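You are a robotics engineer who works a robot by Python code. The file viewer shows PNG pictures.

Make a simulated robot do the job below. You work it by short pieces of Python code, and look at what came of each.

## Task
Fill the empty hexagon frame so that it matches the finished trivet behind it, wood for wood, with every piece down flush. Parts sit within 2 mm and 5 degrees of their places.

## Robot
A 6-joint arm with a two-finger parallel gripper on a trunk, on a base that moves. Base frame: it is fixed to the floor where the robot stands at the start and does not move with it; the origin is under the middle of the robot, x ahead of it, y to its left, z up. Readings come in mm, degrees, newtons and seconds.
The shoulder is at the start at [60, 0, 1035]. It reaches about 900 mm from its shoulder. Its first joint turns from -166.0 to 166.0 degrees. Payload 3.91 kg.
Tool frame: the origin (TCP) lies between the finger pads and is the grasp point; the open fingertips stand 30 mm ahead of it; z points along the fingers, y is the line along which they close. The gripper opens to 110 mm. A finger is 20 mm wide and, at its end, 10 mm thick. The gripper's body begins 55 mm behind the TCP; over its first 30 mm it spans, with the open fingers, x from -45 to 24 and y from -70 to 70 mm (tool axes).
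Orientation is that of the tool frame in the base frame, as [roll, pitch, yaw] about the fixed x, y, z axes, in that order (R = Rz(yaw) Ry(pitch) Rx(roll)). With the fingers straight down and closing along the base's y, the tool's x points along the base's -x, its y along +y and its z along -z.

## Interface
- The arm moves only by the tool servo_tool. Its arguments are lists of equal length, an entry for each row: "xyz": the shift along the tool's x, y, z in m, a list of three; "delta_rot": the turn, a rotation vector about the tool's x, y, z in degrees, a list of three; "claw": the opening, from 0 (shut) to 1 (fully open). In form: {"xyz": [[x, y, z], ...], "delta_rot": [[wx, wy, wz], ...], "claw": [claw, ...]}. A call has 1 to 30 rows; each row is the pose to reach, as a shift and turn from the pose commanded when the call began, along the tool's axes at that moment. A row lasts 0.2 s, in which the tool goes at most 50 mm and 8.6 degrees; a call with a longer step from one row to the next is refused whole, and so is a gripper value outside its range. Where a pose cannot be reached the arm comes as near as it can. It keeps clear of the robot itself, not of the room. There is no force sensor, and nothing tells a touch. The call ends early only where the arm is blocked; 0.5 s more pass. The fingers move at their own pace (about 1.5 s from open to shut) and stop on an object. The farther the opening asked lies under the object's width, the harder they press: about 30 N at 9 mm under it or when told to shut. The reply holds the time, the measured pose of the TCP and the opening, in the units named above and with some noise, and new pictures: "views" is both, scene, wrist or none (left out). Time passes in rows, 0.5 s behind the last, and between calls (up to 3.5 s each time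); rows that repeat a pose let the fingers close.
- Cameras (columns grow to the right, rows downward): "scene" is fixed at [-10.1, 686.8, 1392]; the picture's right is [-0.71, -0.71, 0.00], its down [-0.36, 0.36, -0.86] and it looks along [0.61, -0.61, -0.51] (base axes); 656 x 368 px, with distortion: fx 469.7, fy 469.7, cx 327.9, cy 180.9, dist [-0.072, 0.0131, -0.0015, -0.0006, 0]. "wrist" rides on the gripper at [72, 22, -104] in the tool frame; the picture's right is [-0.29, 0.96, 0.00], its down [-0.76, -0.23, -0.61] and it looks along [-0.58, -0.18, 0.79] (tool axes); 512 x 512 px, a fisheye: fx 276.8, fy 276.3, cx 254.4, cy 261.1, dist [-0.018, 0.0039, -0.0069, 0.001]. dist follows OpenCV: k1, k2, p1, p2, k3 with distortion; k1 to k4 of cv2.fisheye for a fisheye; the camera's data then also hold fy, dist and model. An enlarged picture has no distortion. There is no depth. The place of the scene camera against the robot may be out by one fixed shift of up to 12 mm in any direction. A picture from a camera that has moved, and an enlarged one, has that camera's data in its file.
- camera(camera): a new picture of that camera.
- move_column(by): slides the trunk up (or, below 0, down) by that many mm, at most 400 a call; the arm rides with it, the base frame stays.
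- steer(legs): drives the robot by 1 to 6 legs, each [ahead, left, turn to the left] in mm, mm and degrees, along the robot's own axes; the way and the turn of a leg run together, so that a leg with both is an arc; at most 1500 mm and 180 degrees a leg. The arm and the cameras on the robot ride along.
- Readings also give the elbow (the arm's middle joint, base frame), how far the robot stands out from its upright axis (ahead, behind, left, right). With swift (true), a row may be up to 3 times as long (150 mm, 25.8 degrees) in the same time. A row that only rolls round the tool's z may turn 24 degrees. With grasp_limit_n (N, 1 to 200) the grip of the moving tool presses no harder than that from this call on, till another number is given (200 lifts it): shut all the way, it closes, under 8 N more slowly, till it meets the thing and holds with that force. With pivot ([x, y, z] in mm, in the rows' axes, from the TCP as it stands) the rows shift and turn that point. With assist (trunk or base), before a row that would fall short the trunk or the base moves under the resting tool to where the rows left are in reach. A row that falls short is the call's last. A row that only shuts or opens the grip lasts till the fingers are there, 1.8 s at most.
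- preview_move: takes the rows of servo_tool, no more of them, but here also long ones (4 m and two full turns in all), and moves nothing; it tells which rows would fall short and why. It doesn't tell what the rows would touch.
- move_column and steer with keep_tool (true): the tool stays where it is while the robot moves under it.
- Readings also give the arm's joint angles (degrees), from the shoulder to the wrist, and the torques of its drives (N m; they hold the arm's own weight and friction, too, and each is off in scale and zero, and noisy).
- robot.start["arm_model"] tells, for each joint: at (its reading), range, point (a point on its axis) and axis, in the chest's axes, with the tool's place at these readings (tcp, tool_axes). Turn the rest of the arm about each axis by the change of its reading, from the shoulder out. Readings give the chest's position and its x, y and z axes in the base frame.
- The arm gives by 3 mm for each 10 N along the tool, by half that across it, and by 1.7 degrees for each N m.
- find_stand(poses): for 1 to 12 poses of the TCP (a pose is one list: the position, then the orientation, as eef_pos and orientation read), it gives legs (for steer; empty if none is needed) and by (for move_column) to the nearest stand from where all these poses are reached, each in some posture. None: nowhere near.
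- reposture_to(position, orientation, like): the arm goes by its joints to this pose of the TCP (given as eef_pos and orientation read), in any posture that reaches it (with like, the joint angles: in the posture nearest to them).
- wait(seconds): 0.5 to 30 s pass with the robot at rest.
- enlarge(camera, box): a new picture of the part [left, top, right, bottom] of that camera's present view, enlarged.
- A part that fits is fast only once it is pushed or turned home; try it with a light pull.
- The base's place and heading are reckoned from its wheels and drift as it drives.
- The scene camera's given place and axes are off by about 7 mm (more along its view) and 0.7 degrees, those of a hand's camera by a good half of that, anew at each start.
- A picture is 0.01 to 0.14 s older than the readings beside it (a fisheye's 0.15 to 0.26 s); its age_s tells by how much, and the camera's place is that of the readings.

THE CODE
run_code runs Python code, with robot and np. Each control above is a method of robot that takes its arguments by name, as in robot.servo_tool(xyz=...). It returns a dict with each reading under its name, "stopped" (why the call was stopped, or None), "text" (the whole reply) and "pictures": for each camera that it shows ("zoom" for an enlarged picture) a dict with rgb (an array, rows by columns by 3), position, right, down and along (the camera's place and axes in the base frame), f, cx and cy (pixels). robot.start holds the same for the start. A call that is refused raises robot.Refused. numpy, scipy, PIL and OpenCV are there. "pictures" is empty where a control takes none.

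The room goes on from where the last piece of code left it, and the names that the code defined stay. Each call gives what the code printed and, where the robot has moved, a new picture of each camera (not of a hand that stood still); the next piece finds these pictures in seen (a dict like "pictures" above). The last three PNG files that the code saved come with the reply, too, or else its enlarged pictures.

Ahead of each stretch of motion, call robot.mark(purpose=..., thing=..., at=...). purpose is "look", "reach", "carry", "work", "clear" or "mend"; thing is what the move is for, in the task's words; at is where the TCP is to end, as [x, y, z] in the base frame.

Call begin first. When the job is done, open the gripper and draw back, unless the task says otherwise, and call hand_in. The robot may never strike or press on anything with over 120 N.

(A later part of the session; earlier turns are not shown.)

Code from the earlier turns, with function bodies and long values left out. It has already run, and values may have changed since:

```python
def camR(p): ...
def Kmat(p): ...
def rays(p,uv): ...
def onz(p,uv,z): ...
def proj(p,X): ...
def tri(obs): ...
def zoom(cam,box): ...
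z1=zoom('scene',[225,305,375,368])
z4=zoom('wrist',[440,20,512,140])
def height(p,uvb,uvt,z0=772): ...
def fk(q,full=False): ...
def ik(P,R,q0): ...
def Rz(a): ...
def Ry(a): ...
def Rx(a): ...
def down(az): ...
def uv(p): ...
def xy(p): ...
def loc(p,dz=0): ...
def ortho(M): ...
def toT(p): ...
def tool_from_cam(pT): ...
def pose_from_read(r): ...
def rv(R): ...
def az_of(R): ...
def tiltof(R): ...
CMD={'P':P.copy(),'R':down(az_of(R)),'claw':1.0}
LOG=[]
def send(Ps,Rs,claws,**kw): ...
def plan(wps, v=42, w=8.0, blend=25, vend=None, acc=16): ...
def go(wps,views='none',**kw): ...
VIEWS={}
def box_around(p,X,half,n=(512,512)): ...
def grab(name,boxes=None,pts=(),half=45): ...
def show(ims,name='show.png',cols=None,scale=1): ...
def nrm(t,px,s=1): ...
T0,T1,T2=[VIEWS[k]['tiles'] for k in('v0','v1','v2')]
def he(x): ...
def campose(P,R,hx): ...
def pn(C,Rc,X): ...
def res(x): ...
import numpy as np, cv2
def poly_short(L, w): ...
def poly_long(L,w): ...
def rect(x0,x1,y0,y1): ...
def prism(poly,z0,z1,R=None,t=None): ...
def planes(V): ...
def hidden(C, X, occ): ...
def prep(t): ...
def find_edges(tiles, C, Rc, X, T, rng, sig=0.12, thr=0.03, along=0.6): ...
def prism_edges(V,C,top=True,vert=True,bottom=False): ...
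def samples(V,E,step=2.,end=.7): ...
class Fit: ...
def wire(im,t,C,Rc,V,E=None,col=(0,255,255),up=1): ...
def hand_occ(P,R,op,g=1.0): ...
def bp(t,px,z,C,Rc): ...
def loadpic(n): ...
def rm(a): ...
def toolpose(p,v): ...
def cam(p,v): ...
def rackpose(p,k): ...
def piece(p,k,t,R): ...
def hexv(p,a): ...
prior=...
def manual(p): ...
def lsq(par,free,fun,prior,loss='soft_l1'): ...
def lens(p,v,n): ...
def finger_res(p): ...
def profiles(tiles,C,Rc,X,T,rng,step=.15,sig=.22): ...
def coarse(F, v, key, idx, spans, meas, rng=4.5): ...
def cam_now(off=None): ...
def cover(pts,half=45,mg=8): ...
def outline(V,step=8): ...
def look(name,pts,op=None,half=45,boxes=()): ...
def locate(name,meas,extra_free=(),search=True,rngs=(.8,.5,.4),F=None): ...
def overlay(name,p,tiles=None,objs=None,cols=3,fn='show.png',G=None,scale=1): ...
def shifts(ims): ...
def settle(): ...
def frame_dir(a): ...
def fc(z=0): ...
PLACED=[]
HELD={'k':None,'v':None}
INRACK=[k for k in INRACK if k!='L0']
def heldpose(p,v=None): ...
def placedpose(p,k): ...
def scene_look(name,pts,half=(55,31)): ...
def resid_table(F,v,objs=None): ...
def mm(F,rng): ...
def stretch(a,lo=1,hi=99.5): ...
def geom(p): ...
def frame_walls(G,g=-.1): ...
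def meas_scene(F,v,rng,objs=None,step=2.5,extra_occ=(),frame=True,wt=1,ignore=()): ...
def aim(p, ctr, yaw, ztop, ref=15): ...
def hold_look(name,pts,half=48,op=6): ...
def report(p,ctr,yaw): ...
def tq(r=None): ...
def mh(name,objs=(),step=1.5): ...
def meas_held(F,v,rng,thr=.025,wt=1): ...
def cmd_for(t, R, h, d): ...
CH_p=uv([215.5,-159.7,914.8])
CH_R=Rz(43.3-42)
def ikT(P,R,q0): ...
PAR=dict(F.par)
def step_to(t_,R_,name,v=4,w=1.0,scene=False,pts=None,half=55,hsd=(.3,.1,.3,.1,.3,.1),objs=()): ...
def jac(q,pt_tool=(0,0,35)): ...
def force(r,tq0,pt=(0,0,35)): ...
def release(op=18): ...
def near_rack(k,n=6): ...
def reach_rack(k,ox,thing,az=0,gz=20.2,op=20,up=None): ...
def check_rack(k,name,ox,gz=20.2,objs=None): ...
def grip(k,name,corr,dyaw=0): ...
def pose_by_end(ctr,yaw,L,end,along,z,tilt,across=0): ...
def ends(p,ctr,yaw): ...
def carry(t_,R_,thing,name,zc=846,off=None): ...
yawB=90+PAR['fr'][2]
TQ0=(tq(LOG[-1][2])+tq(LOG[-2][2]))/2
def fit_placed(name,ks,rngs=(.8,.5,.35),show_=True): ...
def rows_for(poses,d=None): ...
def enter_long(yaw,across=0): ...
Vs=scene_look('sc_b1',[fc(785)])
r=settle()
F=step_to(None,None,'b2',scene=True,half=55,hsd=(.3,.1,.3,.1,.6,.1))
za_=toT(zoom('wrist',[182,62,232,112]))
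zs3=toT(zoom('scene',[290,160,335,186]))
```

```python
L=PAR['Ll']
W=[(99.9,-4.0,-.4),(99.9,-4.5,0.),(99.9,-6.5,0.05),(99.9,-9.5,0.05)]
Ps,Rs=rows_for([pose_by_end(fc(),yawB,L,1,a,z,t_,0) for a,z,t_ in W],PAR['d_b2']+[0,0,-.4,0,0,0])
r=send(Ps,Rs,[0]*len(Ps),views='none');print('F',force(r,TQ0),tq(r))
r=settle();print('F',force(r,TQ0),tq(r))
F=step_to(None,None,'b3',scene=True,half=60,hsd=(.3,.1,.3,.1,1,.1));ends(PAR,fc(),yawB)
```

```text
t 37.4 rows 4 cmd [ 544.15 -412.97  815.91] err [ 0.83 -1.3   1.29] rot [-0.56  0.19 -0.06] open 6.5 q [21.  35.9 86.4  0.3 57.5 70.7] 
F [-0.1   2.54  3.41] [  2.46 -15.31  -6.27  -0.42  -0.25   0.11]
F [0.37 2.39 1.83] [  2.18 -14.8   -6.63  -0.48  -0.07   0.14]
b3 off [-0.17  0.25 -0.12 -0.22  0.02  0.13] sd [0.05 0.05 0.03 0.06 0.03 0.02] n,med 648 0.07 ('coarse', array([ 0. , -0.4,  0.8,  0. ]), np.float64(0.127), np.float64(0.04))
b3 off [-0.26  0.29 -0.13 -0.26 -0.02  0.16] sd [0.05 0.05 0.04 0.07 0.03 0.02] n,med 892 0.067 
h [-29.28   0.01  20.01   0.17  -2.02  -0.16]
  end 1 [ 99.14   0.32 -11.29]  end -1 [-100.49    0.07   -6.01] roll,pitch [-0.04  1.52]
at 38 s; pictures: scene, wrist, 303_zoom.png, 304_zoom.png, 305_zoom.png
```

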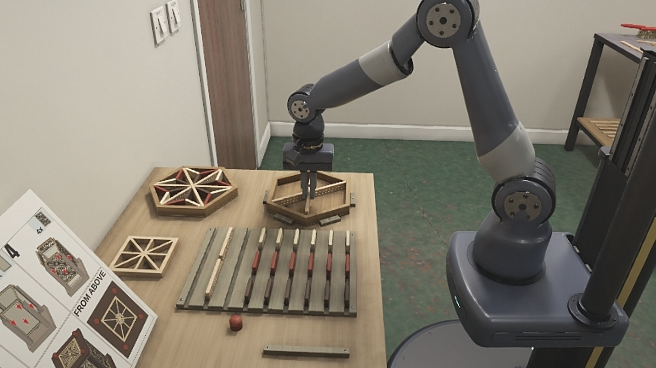

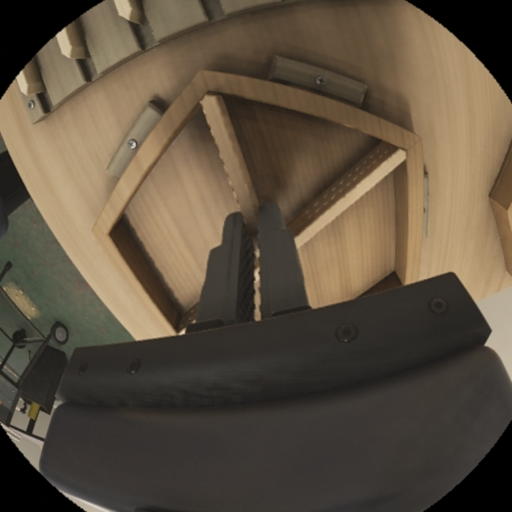

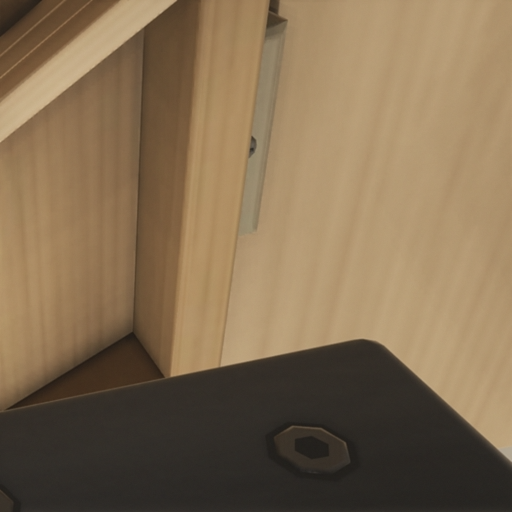

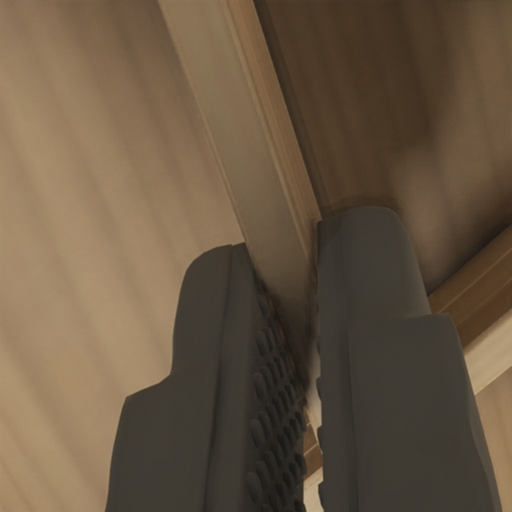

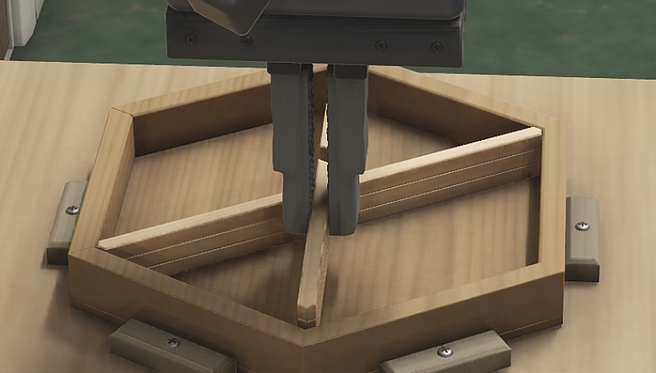

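```python
PIV=np.array([0,0,25.])
def pivot_prior(h0,sd):
    c0=rm(h0[3:]).T@(PIV-h0[:3])
    return lambda p:(p['h'][:3]+rm(p['h'][3:])@c0-PIV)/sd
hb0=np.array([-29.57,.1,20.05,.25,-.05,-.19])
for name in('b2','b3'):
    HELD['v']=name;F=Fit(dict(PAR),prior,geom,cam);prior['h']=(hb0,np.array([5,.1,5,.1,5,.05]))
    if name=='b2': F.par['h']=np.array([-29.48,.05,19.7,.22,-.8,-.15])
    for rng in(.8,.5,.35):
        F.M=[];meas_held(F,name,rng);meas_held(F,'sc_'+name,rng*2);F.solve(['h'],fs=rng/6,extra=pivot_prior(hb0,np.array([.2,.2,.15])))
    print(name,F.par['h'],F.sd['h']);ends(F.par,fc(),yawB);resid_table(F,name)
PAR['h']=F.par['h'].copy()
zs3=toT(zoom('scene',[285,165,335,193]));zs4=toT(zoom('scene',[285,195,335,223]));zw=toT(zoom('wrist',[235,250,305,320]))
im=stretch(zs3);C,Rc=cam(PAR,'sc');wire(im,zs3,C,Rc,geom(PAR)['L2'],col=(255,0,255))
show([stretch(zs3),im,stretch(zs4),stretch(zw)],'a.png',cols=2)
```

```text
b2 [-29.44   0.08  19.56   0.22  -0.99  -0.18] [0.06 0.05 0.23 0.08 0.24 0.04]
  end 1 [98.97 -0.17 -4.27]  end -1 [-100.72   -0.12   -1.6 ] roll,pitch [0.06 0.77]
b2 L2  0-1s:+0.01(3) 0-6s:+0.01(12) 1-2s:-0.01(38) 4-5:+0.05(38) 5-0:-0.20(2) 5-11:+0.03(13) 10-11s:-0.01(41) 11-6s:+0.06(2)
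b3 [-29.12   0.06  18.41   0.17  -3.29  -0.2 ] [0.07 0.05 0.22 0.08 0.25 0.04]
  end 1 [ 98.76   0.34 -11.88]  end -1 [-100.71   -0.05   -2.18] roll,pitch [-0.03  2.79]
b3 L2  0-1s:-0.00(3) 0-6s:+0.01(8) 1-2s:-0.04(39) 4-5:+0.12(38) 5-0:-0.09(3) 5-11:+0.16(8) 10-11s:-0.04(41) 11-6s:+0.01(3)
at 38 s; pictures: a.png
```

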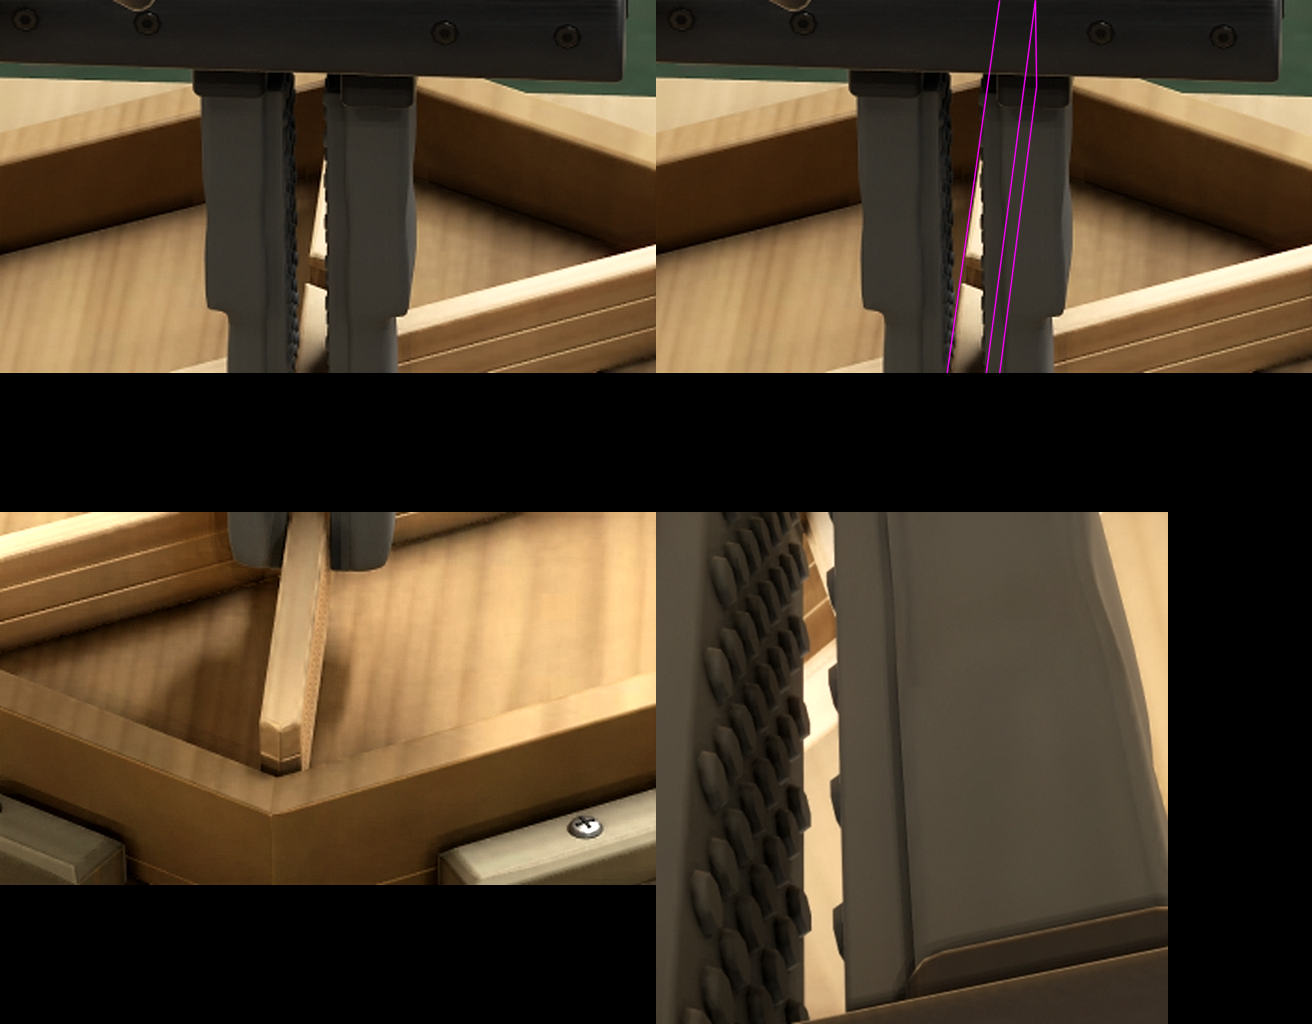

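```python
def step_to(t_,R_,name,v=4,w=1.0,scene=False,pts=None,half=55,psd=1.0,objs=(),xsd=.2,zsd=.15):
    d=PAR['d_'+HELD['v']].copy()
    if t_ is not None:
        Pn,Rn=cmd_for(t_,R_,PAR['h'],d);print('move',Pn-CMD['P'],rv(Rn@CMD['R'].T))
        go([(Pn,Rn,0)],v=v,w=w);settle();print('F',force(LOG[-1][2],TQ0))
    PAR['d_'+name]=d;VIEWS[name]={'prior':(CMD['P'].copy(),CMD['R'].copy())};HELD['v']=name;Gp=geom(PAR)
    V=look(name,np.concatenate([outline(Gp[k]) for k in(HELD['k'],'Fi','Fo')]) if pts is None else pts,op=6,half=half);PAR['d_'+name]=d
    F=locate(name,lambda F,rng:meas_scene(F,name,rng,list(objs),step=1.5),rngs=(1.,.6))
    h0=PAR['h'].copy();prior['h']=(h0,np.array([5,.1,5,.1,psd,.07]))
    if scene: Vs=scene_look('sc_'+name,[fc(785)]);Vs['hand']=(*toolpose(PAR,name),6)
    for rng in(.8,.5,.35):
        F.M=[];mh(name,objs)(F,rng)
        if scene: meas_held(F,'sc_'+name,rng*2)
        q=F.solve(['d_'+name,'h'],fs=rng/6,nfev=6,extra=pivot_prior(h0,np.array([xsd,.2,zsd])))
    PAR['h']=F.par['h'].copy();PAR['d_'+name]=F.par['d_'+name].copy();print('d',PAR['d_'+name],'h',PAR['h'],q)
    return F
HELD['v']='b3'
robot.mark(purpose='mend',thing='middle long strip, far end on the chamfer',at=[float(a) for a in xy(CMD['P']+[0,0,4])])
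d=PAR['d_b3']+[0,-.3,-.6,0,0,0]
W=[(98.9,-10.,-2.75),(99.5,-7.5,-2.2),(100.1,-5.5,-1.7),(100.5,-5.,-1.55)]
Ps,Rs=rows_for([pose_by_end(fc(),yawB,L,1,a,z,t_,0) for a,z,t_ in W],d)
r=send(Ps,Rs,[0]*len(Ps),views='none');r=settle();print('F',force(r,TQ0),tq(r))
F=step_to(None,None,'b4',scene=True,half=60);ends(PAR,fc(),yawB)
za_=toT(zoom('wrist',[182,62,232,112]));show([stretch(za_)],'a.png')
```

```text
t 38.9 rows 4 cmd [ 544.38 -411.85  821.87] err [ 0.7  -1.71 -0.37] rot [0.1  0.24 0.07] open 6.5 q [21.7 35.8 85.6  2.2 59.4 69. ] 
F [ 0.09 -0.72 -0.07] [  0.41 -16.03  -6.73   0.05   0.1    0.1 ]
b4 off [-0.45 -0.8  -0.96  0.19  0.24  0.21] sd [0.06 0.05 0.03 0.06 0.04 0.02] n,med 659 0.074 ('coarse', array([-0.4, -0.8, -0.8,  0. ]), np.float64(0.122), np.float64(0.041))
d [-0.5  -0.75 -0.96  0.14  0.22  0.22] h [-29.14   0.04  18.45   0.13  -3.17  -0.18] (915, np.float64(0.05706988431645951))
  end 1 [100.08   0.46  -4.57]  end -1 [-99.59   0.31  -0.98] roll,pitch [0.2  1.03]
at 39 s; pictures: scene, wrist, a.png
```

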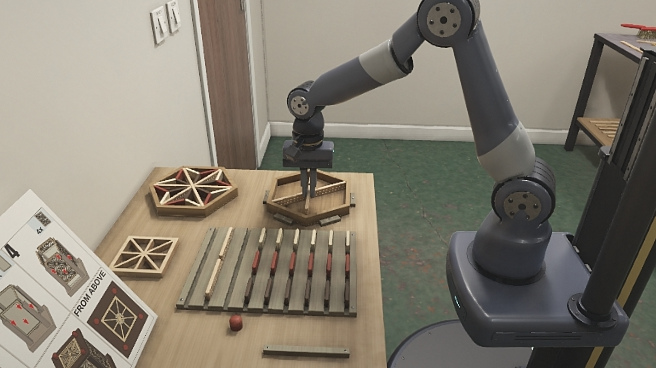

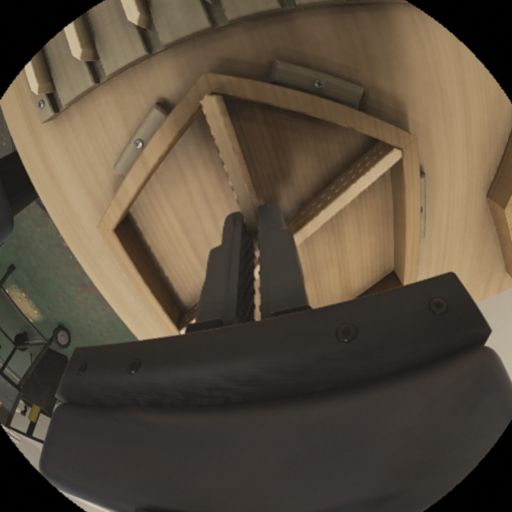

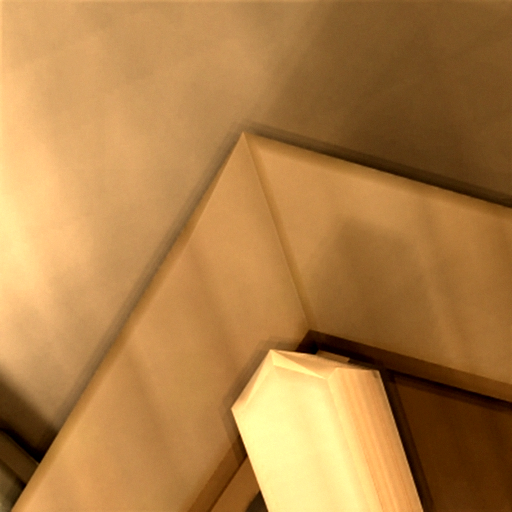

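```python
robot.mark(purpose='carry',thing='middle long strip into the frame',at=[float(a) for a in xy(CMD['P']+[0,0,-17])])
W=[(100.2,-4.8,-.6),(100.2,-5.5,-.15),(100.15,-7.5,0),(100.1,-10.5,0)]
Ps,Rs=rows_for([pose_by_end(fc(),yawB,L,1,a,z,t_,0.1) for a,z,t_ in W])
r=send(Ps,Rs,[0]*len(Ps),views='none');print('F',force(r,TQ0),tq(r))
F=step_to(None,None,'b5',scene=True,half=62);ends(PAR,fc(),yawB);show(VIEWS['sc_b5']['tiles'],'a.png')
```

```text
t 40.5 rows 4 cmd [ 544.54 -412.57  814.66] err [-0.32 -2.1  -0.66] rot [-0.03  0.05  0.19] open 6.5 q [22.2 36.5 85.8  3.4 58.5 67.9] 
F [-0.17 -0.23 -1.14] [  0.35 -16.12  -7.26  -0.06   0.03   0.14]
b5 off [-0.84 -0.76  1.46  0.15  0.03  0.29] sd [0.05 0.05 0.03 0.06 0.04 0.02] n,med 643 0.075 ('coarse', array([-0.4,  0. ,  1.6,  0. ]), np.float64(0.118), np.float64(0.039))
d [-0.75 -0.8   1.47  0.19  0.08  0.26] h [-29.21   0.05  18.57   0.11  -2.78  -0.13] (899, np.float64(0.07427907680791682))
  end 1 [100.15   0.2   -7.46]  end -1 [-99.55   0.23  -8.96] roll,pitch [-0.16 -0.43]
at 41 s; pictures: scene, wrist, a.png
```

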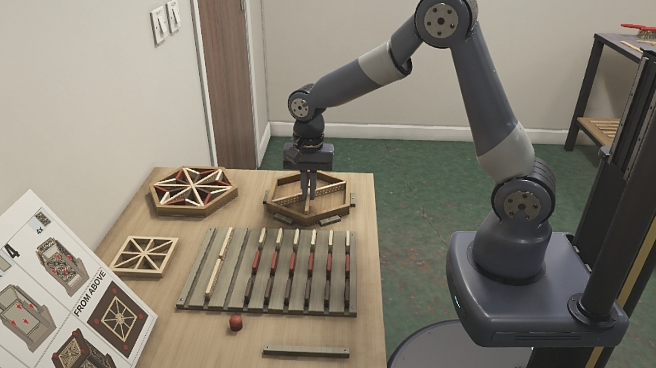

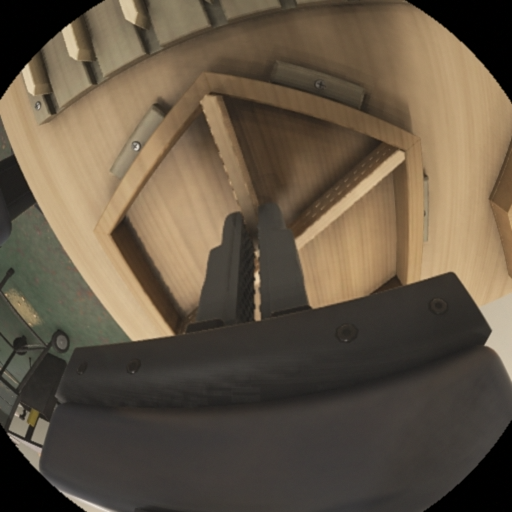

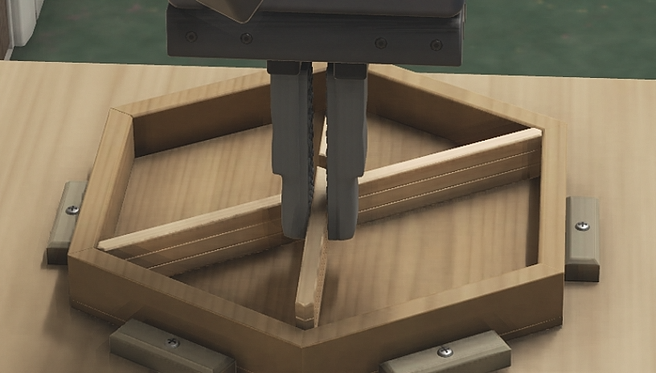

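```python
P0=CMD['P'].copy();R0=CMD['R'];dv=-.25*frame_dir(90)
r=send([P0+dv+[0,0,-2],P0+dv+[0,0,-4],P0+dv+[0,0,-6.3]],[R0]*3,[0]*3,views='none');f=force(r,TQ0);print('F',f,tq(r))
if f[2]<3:
    r=send([P0+dv+[0,0,-9],P0+dv+[0,0,-11]],[R0]*2,[0]*2,views='none');f=force(r,TQ0);print('F',f,tq(r))
r=settle();print('F',force(r,TQ0))
PAR['d_b5'][2]=-.8
F=step_to(None,None,'b6',scene=True,half=62);ends(PAR,fc(),yawB);show(VIEWS['sc_b6']['tiles'],'a.png',scale=1.5)
```

```text
t 41.4 rows 3 cmd [ 544.54 -412.82  808.36] err [ 0.04 -0.55  0.04] rot [-0.03  0.05 -0.11] open 6.5 q [22.2 37.3 86.   3.4 57.6 67.8] 
F [-0.8   0.55 -0.15] [  1.23 -16.03  -7.34  -0.05  -0.2   -0.02]
t 42.6 rows 2 cmd [ 544.54 -412.82  803.66] err [-1.01 -2.17  0.04] rot [-0.03  0.05  0.09] open 6.5 q [22.1 37.6 86.3  3.5 56.9 67.7] 
F [-1.   -3.54  1.48] [ -1.3  -14.94  -6.39   0.57   0.14   0.13]
F [-0.83 -3.14  2.1 ]
b6 off [-0.26 -0.36 -0.43  0.12  0.11  0.34] sd [0.05 0.04 0.03 0.07 0.03 0.02] n,med 579 0.06 ('coarse', array([0.4, 0.4, 0. , 0. ]), np.float64(0.126), np.float64(0.039))
d [-0.22 -0.38 -0.43  0.13  0.14  0.32] h [-29.35   0.08  18.86   0.11  -2.11  -0.08] (701, np.float64(0.06589888667512905))
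  end 1 [100.39  -0.33 -19.54]  end -1 [-99.28  -0.34 -23.21] roll,pitch [-0.09 -1.05]
at 43 s; pictures: scene, wrist, a.png
```

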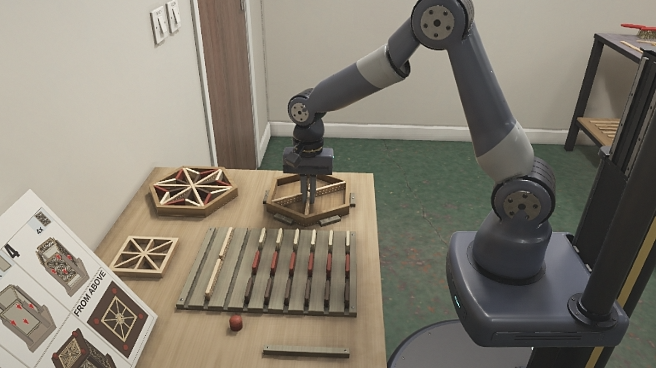

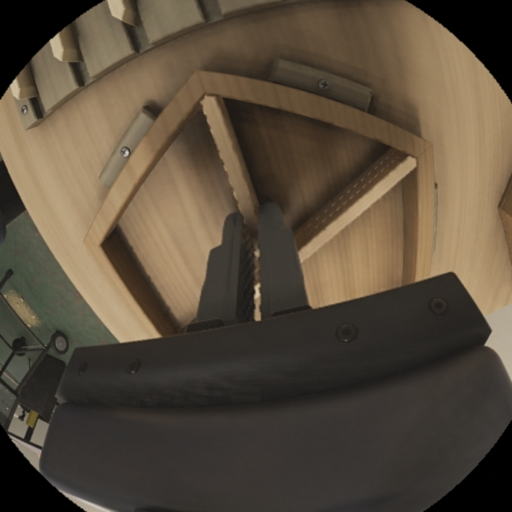

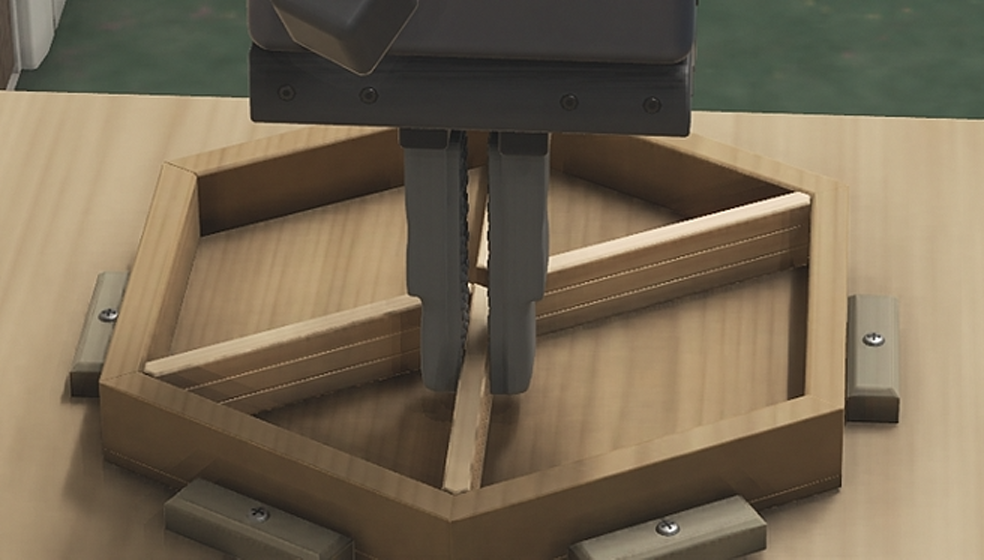

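```python
PAR['p_L2']=np.array([*PAR['fr'][:2],yawB,-.9,0,0]);PLACED.append('L2');HELD['k']=None
release(16)
Vs=scene_look('sc_b7',[fc(785)]);Vs['hand']=(CMD['P'].copy(),CMD['R'].copy(),16)
def frame_by_scene(name,ks=()):
    F=Fit(dict(PAR),prior,geom,cam);prior['fr']=(PAR['fr'].copy(),np.array([2,2,1.]))
    for rng in(1.5,1,.7):
        F.M=[];meas_scene(F,name,rng,[],step=1.2,ignore=[HELD['k']]);q=F.solve(['fr'],fs=.2,nfev=6)
    return F.par['fr']-PAR['fr'],q
for k in('sc','sc_h0','sc_h2','sc_h3','sc_h6','sc_b0','sc_b3','sc_b4','sc_b5','sc_b6','sc_b7'): print(k,frame_by_scene(k))
show(Vs['tiles'],'a.png',scale=2)
```

```text
t 43.8 rows 1 cmd [ 544.54 -412.82  803.66] err [ 0.92  0.13 -1.06] rot [ 0.07  0.04 -0.31] open 16.2 q [22.  37.7 86.4  3.5 56.8 68.3] 
sc (array([-0.05, -0.27,  0.02]), (1007, np.float64(0.12833824555156423)))
sc_h0 (array([-0.04, -0.11,  0.05]), (773, np.float64(0.11732272417444348)))
sc_h2 (array([ 0.37,  0.06, -0.04]), (714, np.float64(0.13060173824429008)))
sc_h3 (array([ 0.43,  0.01, -0.06]), (766, np.float64(0.12515631685756784)))
sc_h6 (array([-0.39, -0.34, -0.15]), (717, np.float64(0.1304904374138713)))
sc_b0 (array([-0.43, -0.33, -0.21]), (858, np.float64(0.136816628085418)))
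sc_b3 (array([-0.39, -0.36, -0.17]), (802, np.float64(0.13859716470153352)))
sc_b4 (array([-0.36, -0.16, -0.21]), (838, np.float64(0.13523841736664793)))
sc_b5 (array([-0.31,  0.18, -0.21]), (827, np.float64(0.13598714615420582)))
sc_b6 (array([ 0.26,  0.22, -0.21]), (709, np.float64(0.14398217618489226)))
sc_b7 (array([ 0.25,  0.2 , -0.23]), (712, np.float64(0.13746397663054236)))
at 44 s; pictures: scene, wrist, a.png
```

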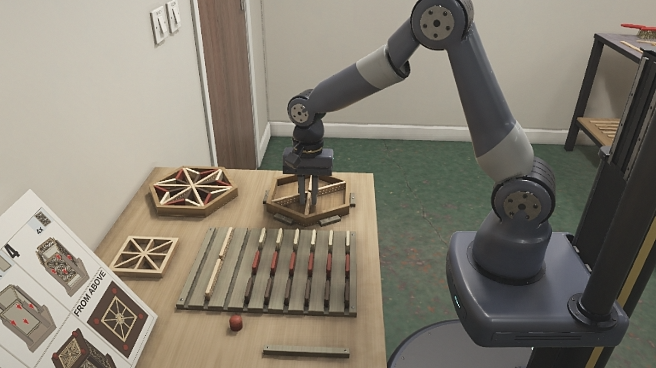

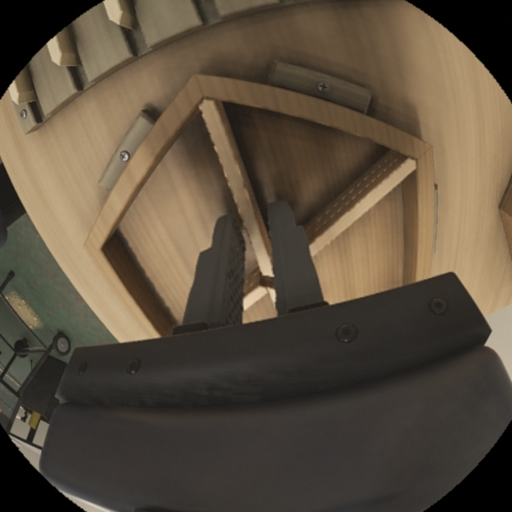

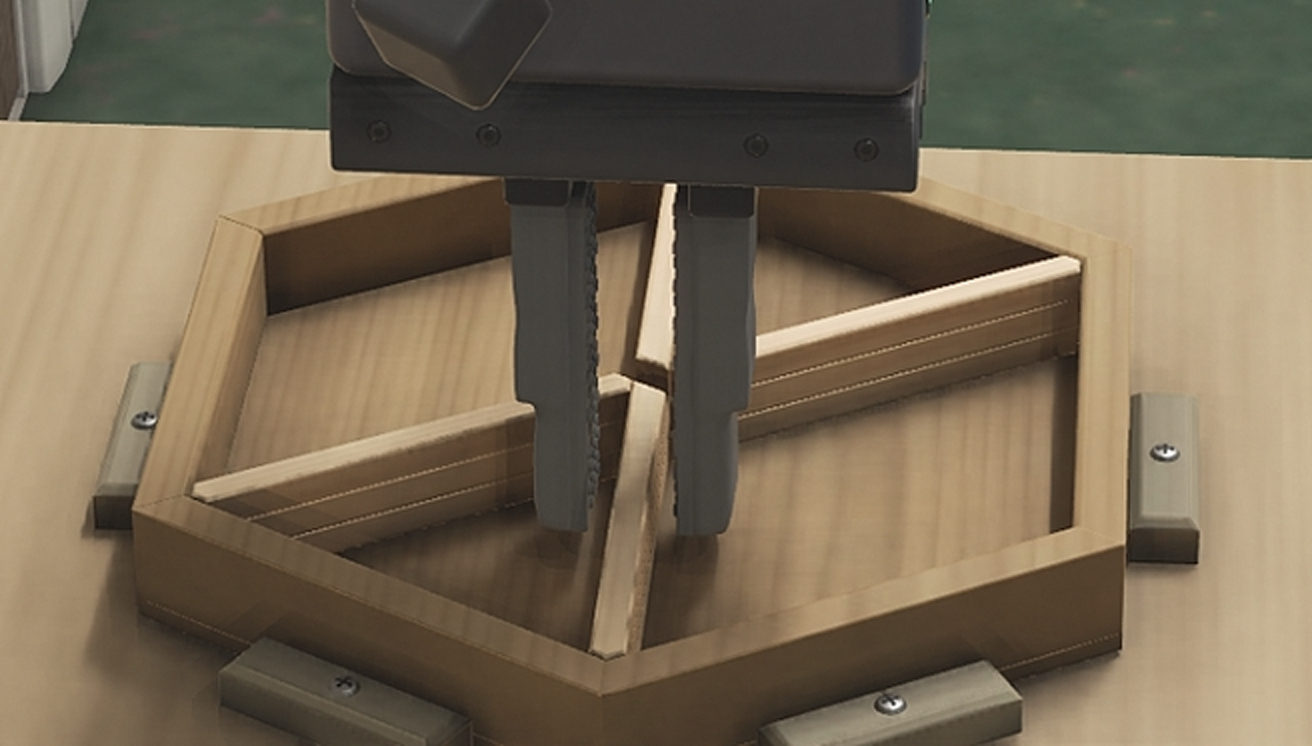

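```python
sv=(list(PLACED),list(INRACK));PLACED[:]=[]
F=Fit(dict(PAR),prior,geom,cam);F.par['zt']=759.5
for rng in(1.5,1,.6):
    F.M=[]
    for v in('v0','v1','sc','h3'):
        G=geom(F.par);C,Rc=cam(F.par,v);N,d=planes(G['Fo']);fv=N@C-d>0
        E=[(6+i,6+(i+1)%6,True) for i in range(6) if fv[i]]
        F.measure(v,VIEWS[v]['tiles'],'Fo',G['Fo'],samples(G['Fo'],E,2,1.5),[] if v=='sc' else hand_occ(*toolpose(F.par,v),VIEWS[v].get('op',VIEWS[v]['claw']*110),2),rng*(1.5 if v=='sc' else 1),thr=.05)
    F.solve(['zt'],fs=.15,nfev=3)
print(F.par['zt']);[resid_table(F,v) for v in('v0','v1','sc','h3')]
PLACED[:]=sv[0];PAR['zt']=F.par['zt'];ZT=PAR['zt']
C,Rc=cam(PAR,'v0');print('edge v0',[bp(T0[6],q,ZT,C,Rc) for q in[(0,71),(200,12)]],[bp(T0[7],q,ZT,C,Rc) for q in[(0,74),(180,17)]])
C,Rc=cam(PAR,'sc');zs5=toT(zoom('scene',[330,306,440,368]));zs6=toT(zoom('scene',[320,160,430,222]))
show([T0[6],T0[7],zs5,zs6],'a.png',cols=2)
print('rail1',bp(toT(z1),(526,258),ZT+10,C,Rc),bp(toT(z1),(187,243),ZT+10,C,Rc))
```

```text
758.9967026053774
v0 Fo  7-8s:+0.50(25) 8-9s:+0.00(29)
v1 Fo  6-7s:+0.14(28) 7-8s:-0.58(19)
sc Fo  6-7s:+0.05(27) 7-8s:-0.06(34)
h3 Fo  11-6s:+0.01(56)
edge v0 [array([ 383.76, -311.83,  759.  ]), array([ 384.47, -257.59,  759.  ])] [array([ 364.51, -246.69,  759.  ]), array([ 365.  , -184.13,  759.  ])]
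rail1 [451.61  12.93 769.  ] [578.43  12.31 769.  ]
at 44 s; pictures: a.png
```

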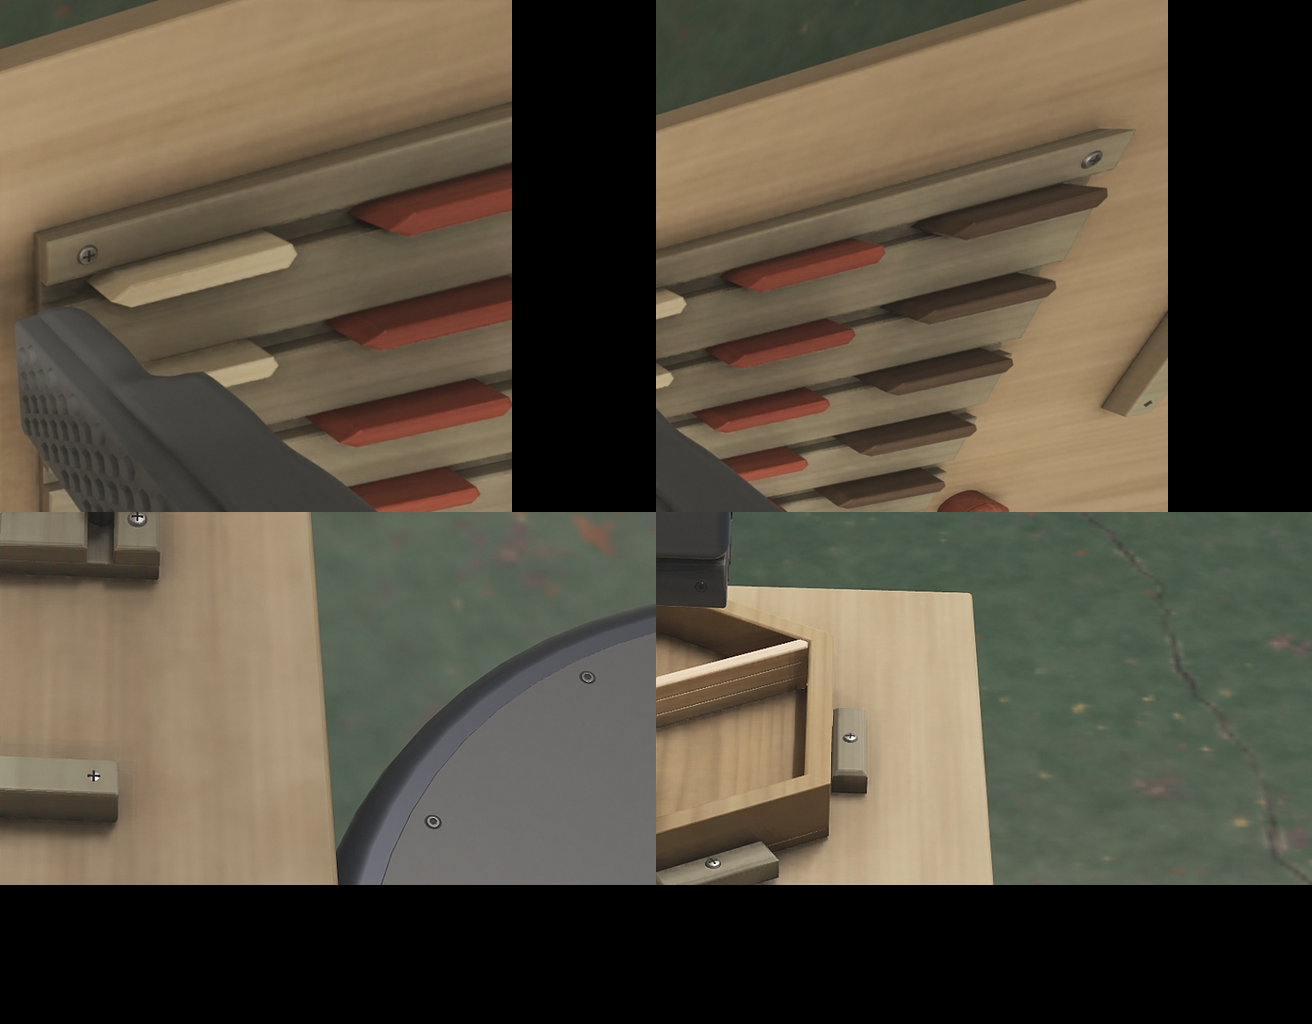

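```python
C,Rc=cam(PAR,'sc');print([bp(zs5,q,ZT,C,Rc) for q in[(311,2),(337,368)]],bp(zs6,(316,81),ZT,C,Rc))
C,Rc=cam(PAR,'v0');print(bp(T0[7],(0,128),ZT,C,Rc),bp(T0[7],(440,0),ZT,C,Rc))
print(np.round(uv(onz(z4,[(511,45),(300,283)],772)),1))
def qpath(poses,q0):
    out=[]
    for P,R in poses:
        q0,e=ik(CH_R.T@(P-CH_p),CH_R.T@R,q0);out.append(np.r_[q0,e])
    return np.array(out)
for vf in(-30,45,115,150):
  for phi in(0,-15,15):
    tip=np.array([375,vf,769.5]);poses=[]
    for a in np.linspace(0,90,7): R=Rz(phi)@Ry(-a)@down(180);poses.append((tip-30*R[:,2],R))
    Q=qpath(poses,[-50,50,90,0,40,50])
    R2=poses[-1][1]@Rz(-180);poses2=[]
    for a in np.linspace(90,0,7): R=Rz(phi)@Ry(-a)@down(0);poses2.append((tip+[0,0,30]-30*R[:,2],R))
    Q2=qpath(poses2,Q[-1,:6]-[0,0,0,0,0,180])
    print(vf,phi,Q[0],Q[-1],'min q6',Q[:,4].min(),'|',Q2[-1])
print(poses[-1][1],R2)
```

```text
[array([384.66, -97.15, 759.  ]), array([385.18,  35.63, 759.  ])] [ 383.69 -577.52  759.  ]
[ 383.08 -244.39  759.  ] [385.81 -93.43 759.  ]
[[369.   93.8 772. ]
 [378.5  -5.2 772. ]]
-30 0 [-40.21  25.02 108.5   -0.    46.49  41.5    0.  ] [-82.25  58.42 121.09 -91.42  86.14 172.    39.23] min q6 30.62037463532488 | [ -40.19   21.22  106.84   -0.     51.95 -138.52    0.  ]
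-30 -15 [-40.22  25.02 108.5   -0.    46.5   56.51   0.  ] [-81.67  61.58 113.24 -80.29  89.7  172.    14.08] min q6 38.86242495618993 | [ -40.19   21.22  106.84   -0.     51.95 -123.52    0.  ]
-30 15 [-40.21  25.02 108.51  -0.    46.49  26.5    0.  ] [ -79.52   54.46  129.34 -106.88   83.65  172.     63.69] min q6 20.36709669682515 | [ -40.19   21.22  106.84   -0.     51.95 -153.51    0.  ]
45 0 [-48.22  31.31  98.27   0.    50.44  49.51   0.  ] [-83.73  62.22 111.49 -93.84  88.89 172.     8.42] min q6 36.8146253368707 | [ -48.2    28.     96.72    0.     55.29 -130.51    0.  ]
45 -15 [-48.22  31.31  98.27   0.    50.44  64.51   0.  ] [-83.26  63.9  101.53 -80.74  92.38 165.61   0.  ] min q6 44.726283064438086 | [ -48.19   28.     96.73    0.     55.28 -115.52    0.  ]
45 15 [-48.22  31.31  98.27   0.    50.44  34.5    0.  ] [ -81.69   59.24  119.38 -107.89   86.4   172.     33.5 ] min q6 26.70103805477404 | [ -48.2    28.01   96.72    0.     55.29 -145.51    0.  ]
115 0 [-53.9   37.91  86.86   0.    55.25  55.19   0.  ] [-84.6   64.15  99.95 -93.94  88.86 164.13   0.  ] min q6 42.69814632475391 | [ -53.88   35.03   85.38    0.     59.61 -124.83    0.  ]
115 -15 [-53.9   37.91  86.85   0.    55.25  70.19   0.  ] [-84.13  66.8   87.95 -80.55  94.41 155.1    0.  ] min q6 50.821313572454194 | [ -53.88   35.02   85.38    0.     59.61 -109.83    0.  ]
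115 15 [-53.9   37.91  86.86   0.    55.25  40.19   0.  ] [ -82.54   62.58  110.13 -110.29   87.02  172.      5.48] min q6 32.47540504011626 | [ -53.88   35.03   85.37    0.     59.61 -139.83    0.  ]
150 0 [-56.25  41.5   80.42   0.    58.09  57.54   0.  ] [-84.95  65.49  93.26 -93.5   88.62 158.77   0.  ] min q6 45.79687213276085 | [ -56.23   38.81   78.95    0.     62.25 -122.48    0.  ]
150 -15 [-56.25  41.5   80.42   0.    58.09  72.54   0.  ] [-84.47  68.93  80.52 -80.7   95.43 149.87   0.  ] min q6 54.161527770114304 | [ -56.23   38.81   78.96    0.     62.25 -107.48    0.  ]
150 15 [-56.25  41.5   80.43   0.    58.09  42.54   0.  ] [ -83.     63.5   104.55 -110.29   85.78  168.79    0.  ] min q6 35.46851524199355 | [ -56.23   38.81   78.95    0.     62.25 -137.48    0.  ]
[[-0.   -0.26  0.97]
 [ 0.    0.97  0.26]
 [-1.    0.   -0.  ]] [[ 0.    0.26  0.97]
 [-0.   -0.97  0.26]
 [ 1.   -0.   -0.  ]]
at 44 s; pictures: none, as the robot has not moved
```

```python
OFF_R=np.array([.3,-.5,0.2,0,0,-.1])
reach_rack('L1',40,'top long strip')
F,corr=check_rack('L1','g2',40,objs=['L1','d5','d4','d3','r4']);print(corr)
show([F.draw('g2',t) for t in VIEWS['g2']['tiles'][:6]],'a.png',scale=.6)
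Vs=scene_look('sc_g2',[fc(785)]);show(Vs['tiles'],'b.png',scale=2)
```

```text
t 47.1 rows 12 cmd [ 702.9  -146.6   804.88] err [ 0.83 -1.4   0.32] rot [-0.   -0.2  -0.18] open 20.3 q [ -9.5  56.6  51.    0.   72.3 101.1] 
g2 off [-1.03 -0.46 -1.01  0.16 -0.24 -0.17] sd [0.06 0.08 0.19 0.07 0.07 0.03] n,med 253 0.068 ('coarse', array([-1.2,  0.4, -1.6,  0. ]), np.float64(0.171), np.float64(0.04))
in tool [-40.09   1.36  18.88] [ 0.24 -0.17 -0.17] 5
[ 1.33 -0.04  1.21]
at 48 s; pictures: scene, wrist, a.png, b.png
```

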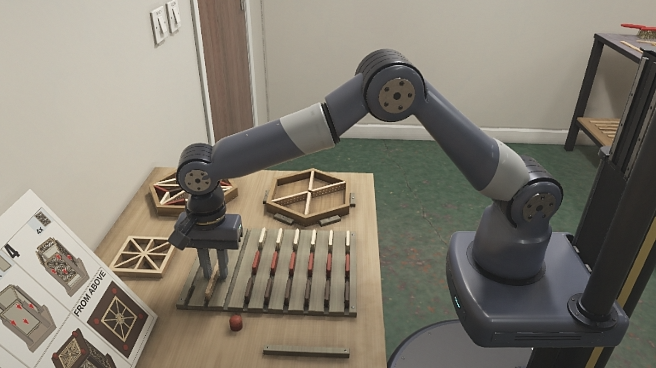

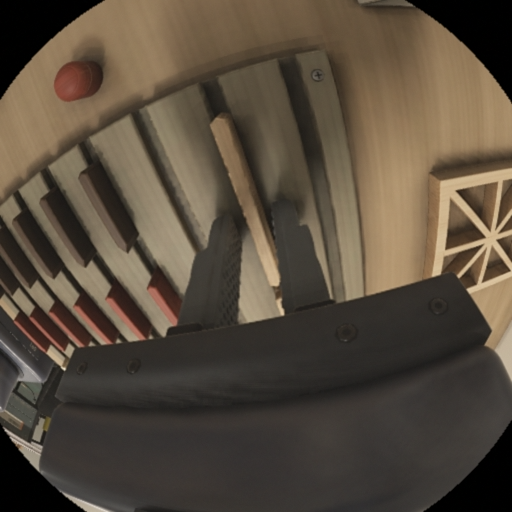

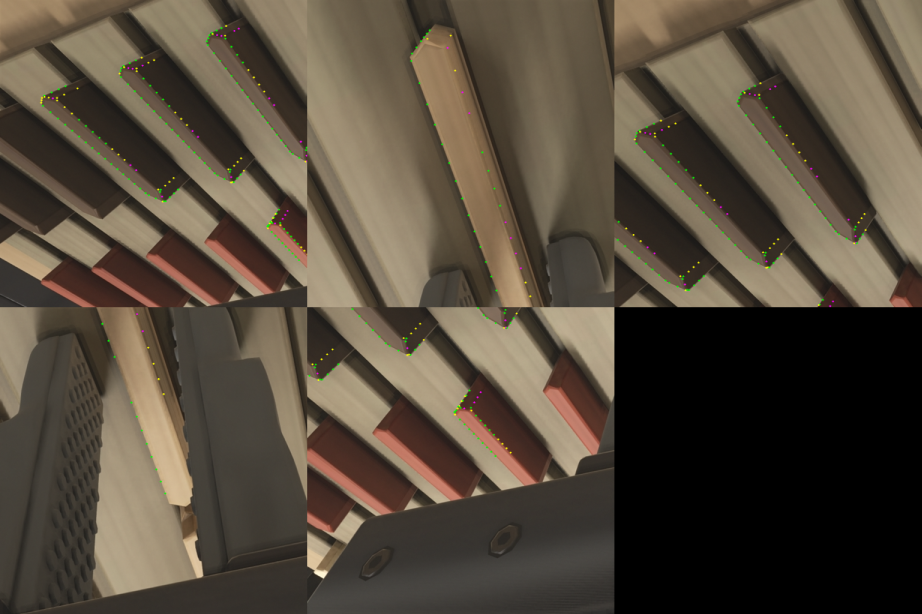

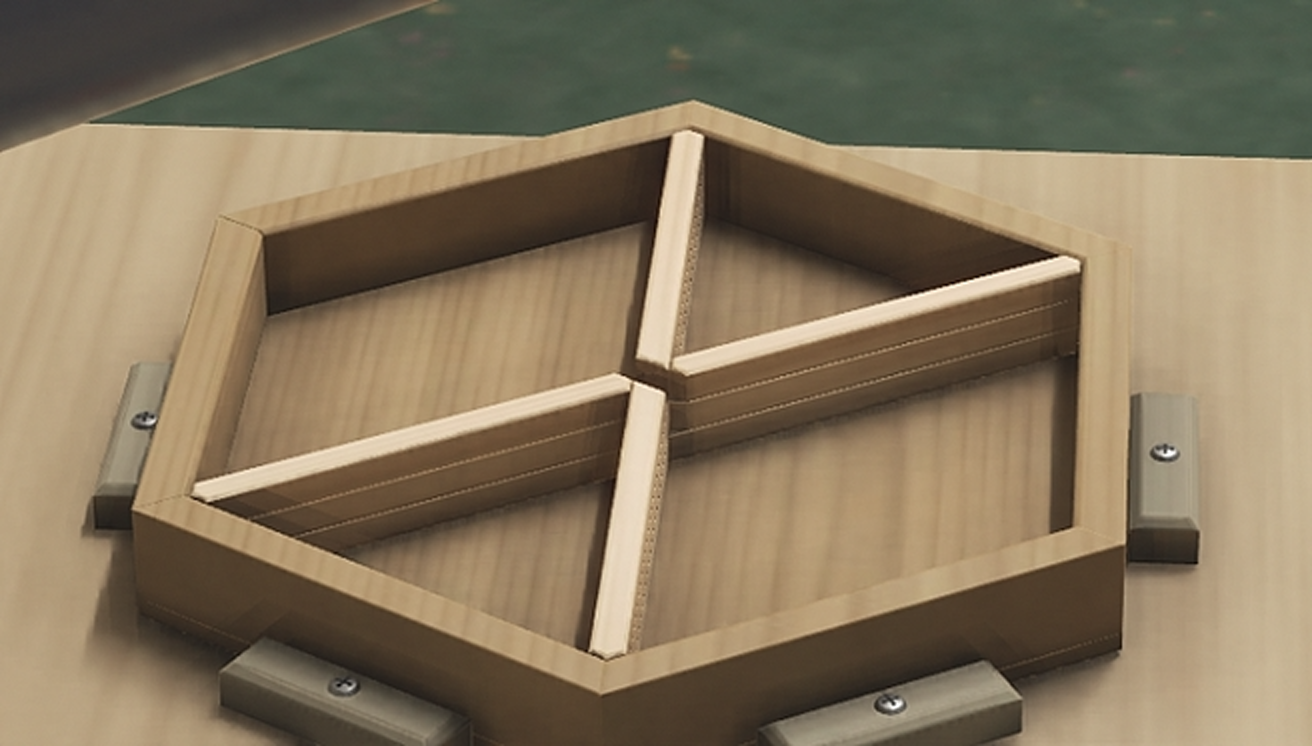

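```python
grip('L1','g2',corr,0)
VF=135.;tS=np.array([452.,VF,ZT+20.1]);RS=Rz(180)
Pn,Rn=cmd_for(tS,RS,PAR['h'],np.zeros(6));print(Pn,PAR['h'])
robot.mark(purpose='carry',thing='top long strip to the table edge, to turn it over',at=[float(a) for a in xy(Pn)])
P0=CMD['P'];R0=CMD['R']
go([(np.r_[P0[:2],850],R0,0),(np.r_[Pn[:2],850],Rn,0),(Pn+[0,0,16],Rn,0)],v=[22,42,14],blend=[16,14]);r=settle()
TQ0=(tq(LOG[-1][2])+tq(LOG[-2][2]))/2
```

```text
t 48.3 rows 2 cmd [ 704.02 -146.64  806.09] err [-0.99 -1.67  0.31] rot [-0.   -0.1  -0.18] open 6.6 q [ -9.4  56.7  50.6   0.   72.7 101.1] 
[411.91 134.87 799.11] [-40.06   0.2   20.08   0.2    0.1   -0.2 ]
t 52.3 rows 17 cmd [411.91 134.87 815.11] err [ 0.96 -2.28 -0.01] rot [-0.2  0.1 -0.3] open 6.5 q [-51.4  40.7  78.4   0.   60.9  53.2]
at 53 s; pictures: scene, wrist
```

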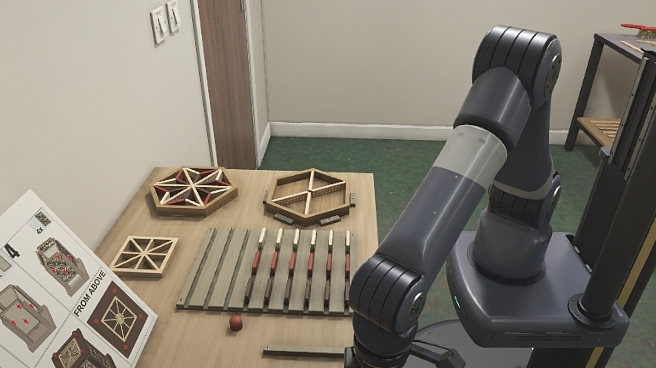

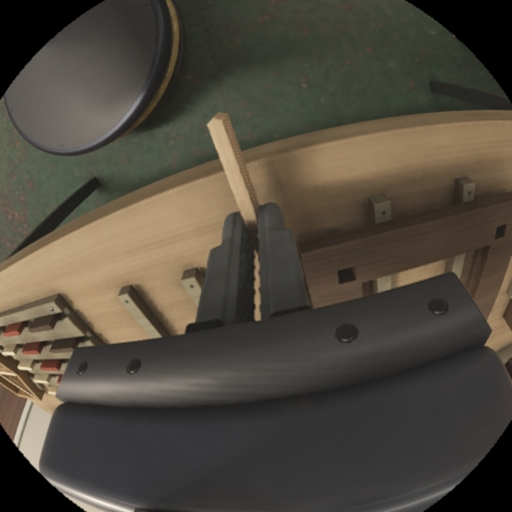

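```python
print([tq(l[2]) for l in LOG[-2:]])
V=grab('e0',boxes=[[270,170,420,320],[380,150,512,300],[100,230,230,360],[190,100,290,200],[420,230,512,380]])
V['prior']=(CMD['P'].copy(),CMD['R'].copy());V['op']=6;PAR['d_e0']=np.zeros(6)
show(V['tiles']+[V['W']],'a.png',cols=3)
```

```text
[array([  0.89, -17.87,  -6.94,  -0.06,   0.01,   0.08]), array([  0.63, -17.5 ,  -7.18,  -0.07,   0.04,   0.1 ])]
at 53 s; pictures: a.png
```

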